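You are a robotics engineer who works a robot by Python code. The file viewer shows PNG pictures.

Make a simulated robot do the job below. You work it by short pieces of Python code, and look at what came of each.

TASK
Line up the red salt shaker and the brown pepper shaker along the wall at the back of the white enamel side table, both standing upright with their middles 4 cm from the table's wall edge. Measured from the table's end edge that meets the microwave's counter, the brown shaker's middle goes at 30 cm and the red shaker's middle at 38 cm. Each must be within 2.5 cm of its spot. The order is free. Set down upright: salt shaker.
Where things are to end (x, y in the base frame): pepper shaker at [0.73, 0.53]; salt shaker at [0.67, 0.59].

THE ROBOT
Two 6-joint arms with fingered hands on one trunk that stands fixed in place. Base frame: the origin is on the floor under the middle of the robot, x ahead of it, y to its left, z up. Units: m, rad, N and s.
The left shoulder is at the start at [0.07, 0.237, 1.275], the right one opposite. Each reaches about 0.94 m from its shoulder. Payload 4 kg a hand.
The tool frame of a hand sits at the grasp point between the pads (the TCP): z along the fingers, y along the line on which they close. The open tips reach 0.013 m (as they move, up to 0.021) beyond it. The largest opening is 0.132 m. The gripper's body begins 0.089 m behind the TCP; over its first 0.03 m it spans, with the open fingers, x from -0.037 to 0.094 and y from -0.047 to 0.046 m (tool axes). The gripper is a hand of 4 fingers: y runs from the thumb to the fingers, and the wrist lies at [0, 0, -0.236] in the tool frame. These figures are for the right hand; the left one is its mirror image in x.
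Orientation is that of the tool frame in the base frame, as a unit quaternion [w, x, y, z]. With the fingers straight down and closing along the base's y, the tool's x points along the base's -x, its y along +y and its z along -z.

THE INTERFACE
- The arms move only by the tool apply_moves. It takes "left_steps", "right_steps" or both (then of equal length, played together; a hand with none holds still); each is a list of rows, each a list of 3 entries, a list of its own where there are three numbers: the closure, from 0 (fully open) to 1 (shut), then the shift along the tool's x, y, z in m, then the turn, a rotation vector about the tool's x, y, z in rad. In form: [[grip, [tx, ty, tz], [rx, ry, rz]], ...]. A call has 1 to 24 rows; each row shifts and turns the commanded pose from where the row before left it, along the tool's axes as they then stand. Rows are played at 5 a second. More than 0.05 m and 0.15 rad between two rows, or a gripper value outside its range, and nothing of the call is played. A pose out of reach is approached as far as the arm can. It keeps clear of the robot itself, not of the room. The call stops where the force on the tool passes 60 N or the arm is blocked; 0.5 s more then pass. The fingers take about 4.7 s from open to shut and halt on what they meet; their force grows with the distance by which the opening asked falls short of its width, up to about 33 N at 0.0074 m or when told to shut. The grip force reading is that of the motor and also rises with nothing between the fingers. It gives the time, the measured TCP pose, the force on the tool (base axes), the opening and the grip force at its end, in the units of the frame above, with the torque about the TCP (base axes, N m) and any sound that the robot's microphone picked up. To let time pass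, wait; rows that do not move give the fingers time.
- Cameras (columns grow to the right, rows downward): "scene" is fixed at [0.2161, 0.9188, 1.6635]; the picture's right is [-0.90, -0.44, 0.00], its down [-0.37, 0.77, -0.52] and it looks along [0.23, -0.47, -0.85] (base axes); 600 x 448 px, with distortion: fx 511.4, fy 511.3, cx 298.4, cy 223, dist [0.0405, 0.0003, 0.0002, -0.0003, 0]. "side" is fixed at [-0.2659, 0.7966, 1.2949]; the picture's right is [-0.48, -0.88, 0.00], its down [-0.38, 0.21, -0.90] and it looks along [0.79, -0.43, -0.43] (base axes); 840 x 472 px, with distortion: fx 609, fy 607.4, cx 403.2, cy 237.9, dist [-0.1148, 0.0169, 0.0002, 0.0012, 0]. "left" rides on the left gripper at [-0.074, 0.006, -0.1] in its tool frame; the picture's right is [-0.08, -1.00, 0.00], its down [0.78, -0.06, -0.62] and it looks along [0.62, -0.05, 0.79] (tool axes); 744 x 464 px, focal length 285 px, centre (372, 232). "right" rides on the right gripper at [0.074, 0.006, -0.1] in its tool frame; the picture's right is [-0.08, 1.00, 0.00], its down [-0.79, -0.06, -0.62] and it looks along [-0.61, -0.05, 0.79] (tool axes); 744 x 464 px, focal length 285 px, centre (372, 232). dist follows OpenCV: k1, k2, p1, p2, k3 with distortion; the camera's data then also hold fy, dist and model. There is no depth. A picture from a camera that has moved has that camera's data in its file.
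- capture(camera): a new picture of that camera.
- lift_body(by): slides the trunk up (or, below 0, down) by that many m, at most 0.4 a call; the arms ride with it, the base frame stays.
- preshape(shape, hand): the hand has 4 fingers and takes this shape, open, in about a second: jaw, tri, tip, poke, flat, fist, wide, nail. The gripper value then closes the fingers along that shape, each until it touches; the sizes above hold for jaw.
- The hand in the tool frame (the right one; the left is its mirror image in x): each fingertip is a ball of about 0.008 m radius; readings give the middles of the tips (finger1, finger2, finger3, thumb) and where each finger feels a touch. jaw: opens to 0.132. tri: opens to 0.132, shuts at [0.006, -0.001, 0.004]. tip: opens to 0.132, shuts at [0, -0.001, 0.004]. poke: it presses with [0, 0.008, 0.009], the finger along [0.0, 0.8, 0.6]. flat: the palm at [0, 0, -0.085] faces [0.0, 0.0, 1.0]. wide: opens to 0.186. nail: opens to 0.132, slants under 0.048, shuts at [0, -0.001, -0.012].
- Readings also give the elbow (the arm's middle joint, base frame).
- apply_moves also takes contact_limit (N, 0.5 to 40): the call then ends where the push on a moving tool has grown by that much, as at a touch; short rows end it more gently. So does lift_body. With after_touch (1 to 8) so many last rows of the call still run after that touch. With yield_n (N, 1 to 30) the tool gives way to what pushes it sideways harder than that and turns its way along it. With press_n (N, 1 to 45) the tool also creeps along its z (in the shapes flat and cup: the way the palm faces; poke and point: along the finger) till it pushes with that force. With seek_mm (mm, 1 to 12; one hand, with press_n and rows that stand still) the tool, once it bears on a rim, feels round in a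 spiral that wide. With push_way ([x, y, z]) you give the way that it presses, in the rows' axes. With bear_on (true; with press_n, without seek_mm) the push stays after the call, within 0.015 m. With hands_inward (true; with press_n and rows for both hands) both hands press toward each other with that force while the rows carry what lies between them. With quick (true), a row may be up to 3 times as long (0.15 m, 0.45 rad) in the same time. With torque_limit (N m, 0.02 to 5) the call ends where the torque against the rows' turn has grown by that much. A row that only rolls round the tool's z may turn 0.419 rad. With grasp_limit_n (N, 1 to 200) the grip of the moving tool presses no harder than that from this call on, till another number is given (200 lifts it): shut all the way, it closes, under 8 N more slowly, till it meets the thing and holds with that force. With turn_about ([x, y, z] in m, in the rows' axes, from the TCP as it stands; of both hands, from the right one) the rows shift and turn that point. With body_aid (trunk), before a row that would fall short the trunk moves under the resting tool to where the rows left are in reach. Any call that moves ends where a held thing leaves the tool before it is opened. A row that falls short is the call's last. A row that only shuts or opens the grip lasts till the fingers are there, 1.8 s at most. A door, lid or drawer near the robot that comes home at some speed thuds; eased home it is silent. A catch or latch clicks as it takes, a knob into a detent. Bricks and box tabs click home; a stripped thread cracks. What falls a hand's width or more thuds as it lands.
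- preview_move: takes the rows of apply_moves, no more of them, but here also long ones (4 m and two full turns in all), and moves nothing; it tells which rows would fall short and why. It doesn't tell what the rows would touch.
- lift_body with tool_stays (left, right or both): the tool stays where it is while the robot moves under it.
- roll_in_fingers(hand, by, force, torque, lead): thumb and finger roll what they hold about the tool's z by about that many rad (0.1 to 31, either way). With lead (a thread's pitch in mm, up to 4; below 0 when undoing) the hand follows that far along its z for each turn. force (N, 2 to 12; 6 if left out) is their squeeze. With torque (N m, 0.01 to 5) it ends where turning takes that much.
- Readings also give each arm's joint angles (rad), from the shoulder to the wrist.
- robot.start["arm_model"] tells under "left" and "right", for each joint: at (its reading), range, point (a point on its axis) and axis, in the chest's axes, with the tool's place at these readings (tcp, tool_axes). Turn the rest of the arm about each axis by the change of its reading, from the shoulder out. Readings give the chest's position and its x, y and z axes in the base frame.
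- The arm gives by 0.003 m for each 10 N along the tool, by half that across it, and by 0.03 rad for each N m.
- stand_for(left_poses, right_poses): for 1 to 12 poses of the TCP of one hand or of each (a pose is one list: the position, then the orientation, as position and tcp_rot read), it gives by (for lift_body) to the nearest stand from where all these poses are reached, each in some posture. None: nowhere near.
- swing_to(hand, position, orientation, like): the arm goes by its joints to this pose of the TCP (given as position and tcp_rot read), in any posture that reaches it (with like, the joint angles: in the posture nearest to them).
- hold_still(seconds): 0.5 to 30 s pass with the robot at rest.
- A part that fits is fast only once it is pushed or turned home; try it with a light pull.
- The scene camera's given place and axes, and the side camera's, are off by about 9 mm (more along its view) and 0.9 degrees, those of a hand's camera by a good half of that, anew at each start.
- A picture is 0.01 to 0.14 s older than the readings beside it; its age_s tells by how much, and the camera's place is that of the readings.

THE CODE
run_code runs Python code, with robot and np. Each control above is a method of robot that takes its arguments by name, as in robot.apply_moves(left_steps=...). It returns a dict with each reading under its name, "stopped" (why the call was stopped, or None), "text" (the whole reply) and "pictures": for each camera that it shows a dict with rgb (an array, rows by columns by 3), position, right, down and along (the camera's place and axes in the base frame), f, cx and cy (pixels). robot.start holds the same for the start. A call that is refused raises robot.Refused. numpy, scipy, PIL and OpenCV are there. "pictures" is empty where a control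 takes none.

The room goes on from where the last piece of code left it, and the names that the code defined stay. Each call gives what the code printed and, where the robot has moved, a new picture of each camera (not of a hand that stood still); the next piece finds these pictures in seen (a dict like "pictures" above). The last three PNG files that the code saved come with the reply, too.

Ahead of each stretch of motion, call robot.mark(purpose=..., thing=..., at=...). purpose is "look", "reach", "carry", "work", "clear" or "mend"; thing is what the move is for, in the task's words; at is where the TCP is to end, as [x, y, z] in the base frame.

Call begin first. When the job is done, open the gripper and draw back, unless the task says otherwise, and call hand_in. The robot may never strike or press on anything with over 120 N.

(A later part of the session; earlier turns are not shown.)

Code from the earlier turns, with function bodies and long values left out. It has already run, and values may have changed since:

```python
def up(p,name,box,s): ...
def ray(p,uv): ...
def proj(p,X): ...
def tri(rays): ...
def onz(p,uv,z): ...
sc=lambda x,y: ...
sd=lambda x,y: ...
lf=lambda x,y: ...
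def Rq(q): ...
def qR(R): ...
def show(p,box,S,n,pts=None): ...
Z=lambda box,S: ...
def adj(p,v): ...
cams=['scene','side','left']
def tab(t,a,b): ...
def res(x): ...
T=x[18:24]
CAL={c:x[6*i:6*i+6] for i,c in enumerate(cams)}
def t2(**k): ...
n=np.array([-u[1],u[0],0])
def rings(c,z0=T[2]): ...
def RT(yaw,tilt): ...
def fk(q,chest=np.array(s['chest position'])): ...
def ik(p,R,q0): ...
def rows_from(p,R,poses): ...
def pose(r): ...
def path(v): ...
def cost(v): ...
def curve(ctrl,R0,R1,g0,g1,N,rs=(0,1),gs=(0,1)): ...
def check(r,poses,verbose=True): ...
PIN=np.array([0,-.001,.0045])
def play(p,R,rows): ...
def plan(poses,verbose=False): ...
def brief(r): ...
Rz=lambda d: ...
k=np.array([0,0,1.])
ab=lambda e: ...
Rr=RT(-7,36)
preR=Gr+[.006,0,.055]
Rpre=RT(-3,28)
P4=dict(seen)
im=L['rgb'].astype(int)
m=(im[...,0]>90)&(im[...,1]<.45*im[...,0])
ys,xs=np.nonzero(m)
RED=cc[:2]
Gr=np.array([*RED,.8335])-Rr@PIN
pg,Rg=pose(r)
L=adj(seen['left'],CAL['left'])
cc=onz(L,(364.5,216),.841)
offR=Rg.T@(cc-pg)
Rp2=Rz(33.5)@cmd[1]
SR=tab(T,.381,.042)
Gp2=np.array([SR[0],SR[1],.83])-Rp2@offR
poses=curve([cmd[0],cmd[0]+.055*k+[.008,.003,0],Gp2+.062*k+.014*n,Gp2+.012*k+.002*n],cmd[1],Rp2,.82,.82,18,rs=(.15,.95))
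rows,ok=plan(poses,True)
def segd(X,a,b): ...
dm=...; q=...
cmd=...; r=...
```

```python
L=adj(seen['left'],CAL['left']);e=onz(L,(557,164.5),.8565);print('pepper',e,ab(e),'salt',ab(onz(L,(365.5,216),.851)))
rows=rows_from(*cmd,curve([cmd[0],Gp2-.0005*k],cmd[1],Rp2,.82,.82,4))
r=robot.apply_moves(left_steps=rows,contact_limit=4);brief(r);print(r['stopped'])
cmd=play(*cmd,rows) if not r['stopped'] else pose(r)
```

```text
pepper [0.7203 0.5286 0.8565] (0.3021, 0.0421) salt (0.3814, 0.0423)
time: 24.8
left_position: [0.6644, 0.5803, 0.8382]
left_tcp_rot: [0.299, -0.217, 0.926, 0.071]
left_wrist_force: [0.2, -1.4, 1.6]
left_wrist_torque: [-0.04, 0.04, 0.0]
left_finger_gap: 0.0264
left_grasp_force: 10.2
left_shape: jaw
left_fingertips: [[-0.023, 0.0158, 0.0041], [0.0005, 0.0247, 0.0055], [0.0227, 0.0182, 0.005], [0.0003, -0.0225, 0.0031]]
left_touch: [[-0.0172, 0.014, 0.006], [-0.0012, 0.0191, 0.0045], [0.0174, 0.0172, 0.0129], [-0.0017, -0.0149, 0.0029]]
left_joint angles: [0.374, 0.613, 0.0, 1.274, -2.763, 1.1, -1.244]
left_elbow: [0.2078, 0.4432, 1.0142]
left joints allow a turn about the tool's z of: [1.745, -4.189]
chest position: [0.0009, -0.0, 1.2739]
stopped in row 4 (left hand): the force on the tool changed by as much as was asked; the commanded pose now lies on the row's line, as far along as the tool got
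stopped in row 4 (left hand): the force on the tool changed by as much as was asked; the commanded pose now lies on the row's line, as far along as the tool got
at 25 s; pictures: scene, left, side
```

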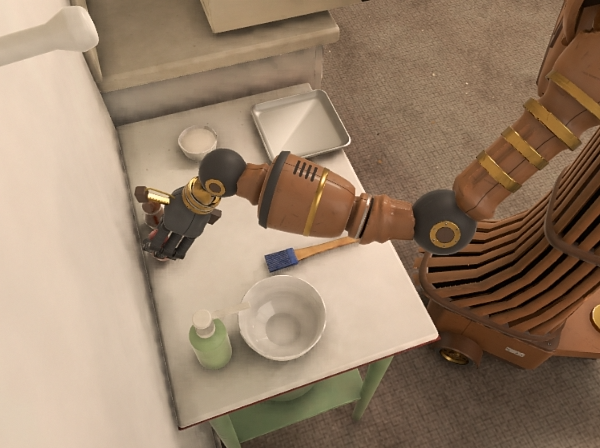

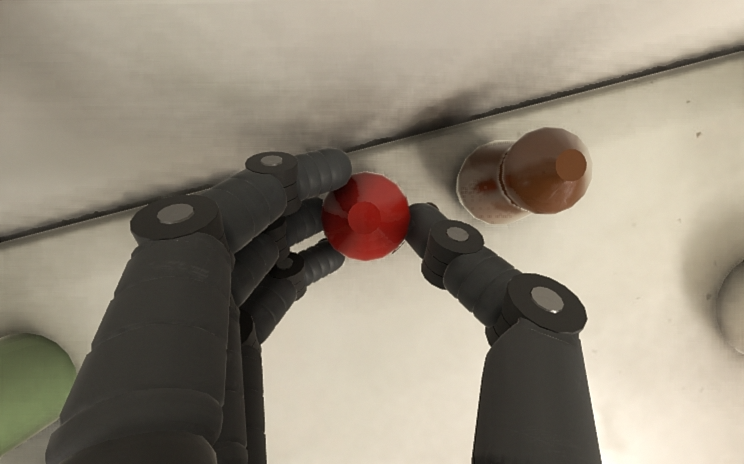

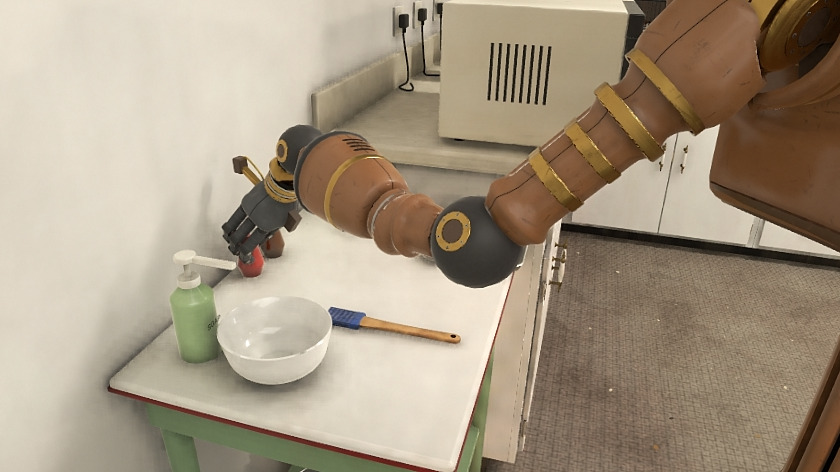

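```python
end=cmd[0]-.17*cmd[1][:,2]+.03*n
poses=[(cmd[0],cmd[1],.64)]+curve([cmd[0],cmd[0]-.11*cmd[1][:,2],end],cmd[1],cmd[1],.64,0,11,gs=(.37,.9))
rows,ok=plan(poses)
if ok:
    robot.mark(purpose='clear',thing='red salt shaker',at=end.tolist())
    r=robot.apply_moves(left_steps=rows[:1]);print(r['stopped'],r['left_finger_gap'],r['left_wrist_force'],r.get('left_touch'))
    if not r['stopped'] and r['left_finger_gap']>.043:
        r=robot.apply_moves(left_steps=rows[1:]);cmd=play(*cmd,rows);brief(r)
```

```text
margin 0.103 every row is in reach
None 0.0462 [-0.1, -0.7, -0.1] None
time: 28.9
left_position: [0.5518, 0.5143, 0.9762]
left_tcp_rot: [0.3, -0.218, 0.926, 0.072]
left_wrist_force: [-0.9, 1.0, 0.8]
left_wrist_torque: [0.02, 0.01, 0.01]
left_finger_gap: 0.131
left_grasp_force: 0.1
left_shape: jaw
left_fingertips: [[-0.0225, 0.0743, 0.0047], [0.0007, 0.0736, 0.0046], [0.0227, 0.0729, 0.0049], [-0.0003, -0.0747, 0.0042]]
left_joint angles: [0.031, 1.065, 0.0, 1.995, -2.491, 1.375, -0.738]
left_elbow: [0.1089, 0.5514, 1.1003]
left joints allow a turn about the tool's z of: [2.269, -3.665]
chest position: [0.0009, 0.0003, 1.2739]
at 29 s; pictures: scene, left, side
```

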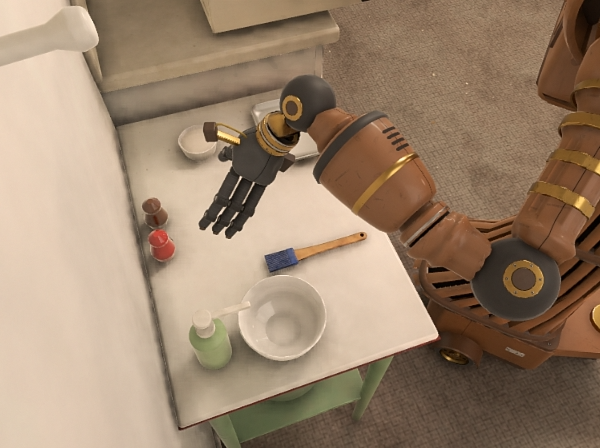

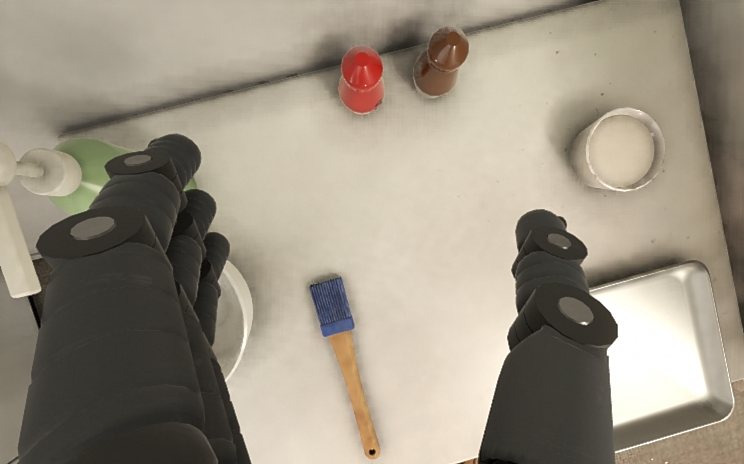

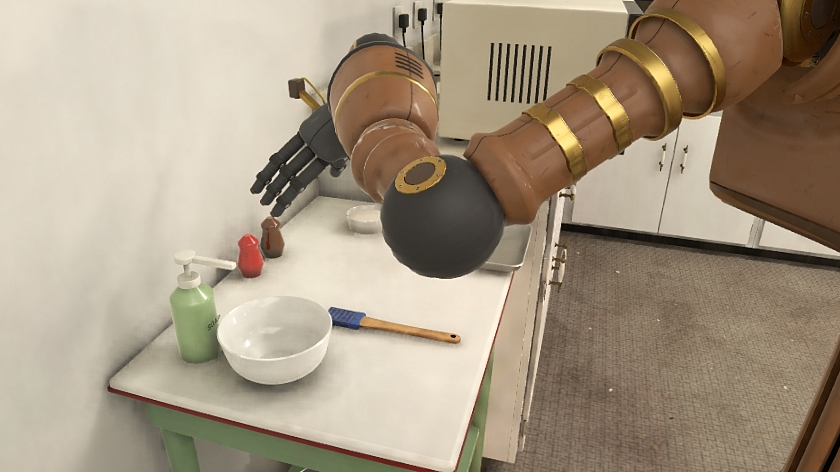

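```python
E={c:adj(seen[c],CAL[c]) for c in cams}
for nm,o,goal in(('pepper',dict(left=(452,38),scene=(150.5,201),side=(270,217)),(.73,.53)),('salt',dict(left=(362,58),scene=(157,233.5),side=(247.5,235)),(.67,.59))):
    X,e=tri([ray(E[c],uv) for c,uv in o.items()]);print(nm,X,e,ab(X),np.linalg.norm(X[:2]-goal))
print('edges',[ab(onz(E['left'],uv,T[2])) for uv in[(405,51),(680,5)]])
show(E['left'],(310,10,500,130),5,'a.png');show(E['side'],(220,200,310,290),8,'b.png')
```

```text
pepper [0.7186 0.5272 0.8593] [0.0016, 0.001, 0.0015] (0.3023, 0.0443) 0.011746159145823687
salt [0.6671 0.5822 0.8576] [0.0012, 0.0008, 0.0012] (0.3776, 0.0418) 0.008322732208491307
edges [(0.319, 0.0025), (0.0034, 0.0257)]
at 29 s; pictures: a.png, b.png
```

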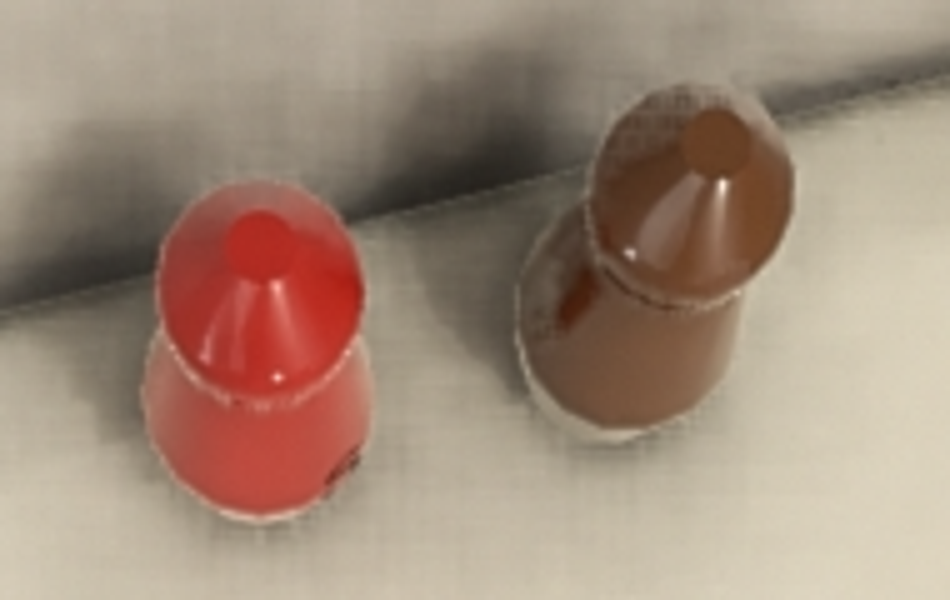

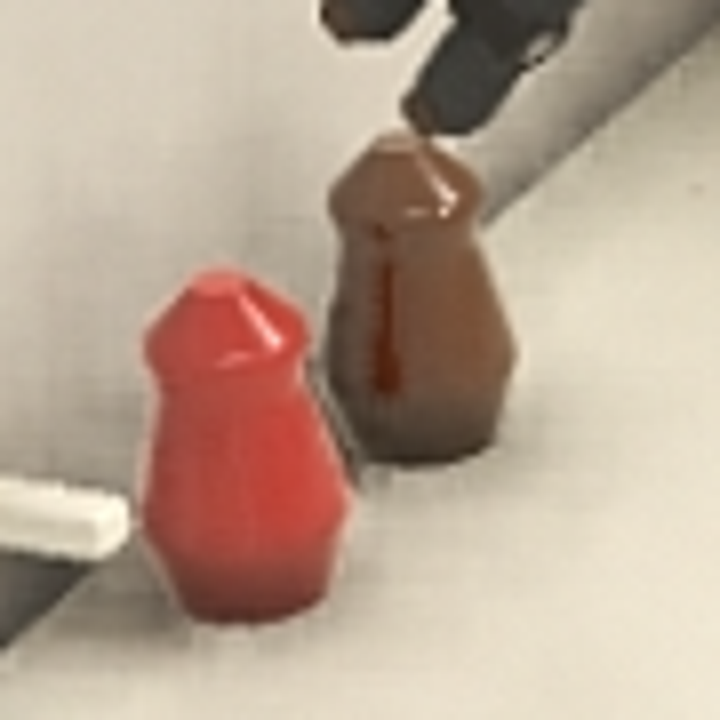

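Request:
hand_in()

```text
Handed in.
```

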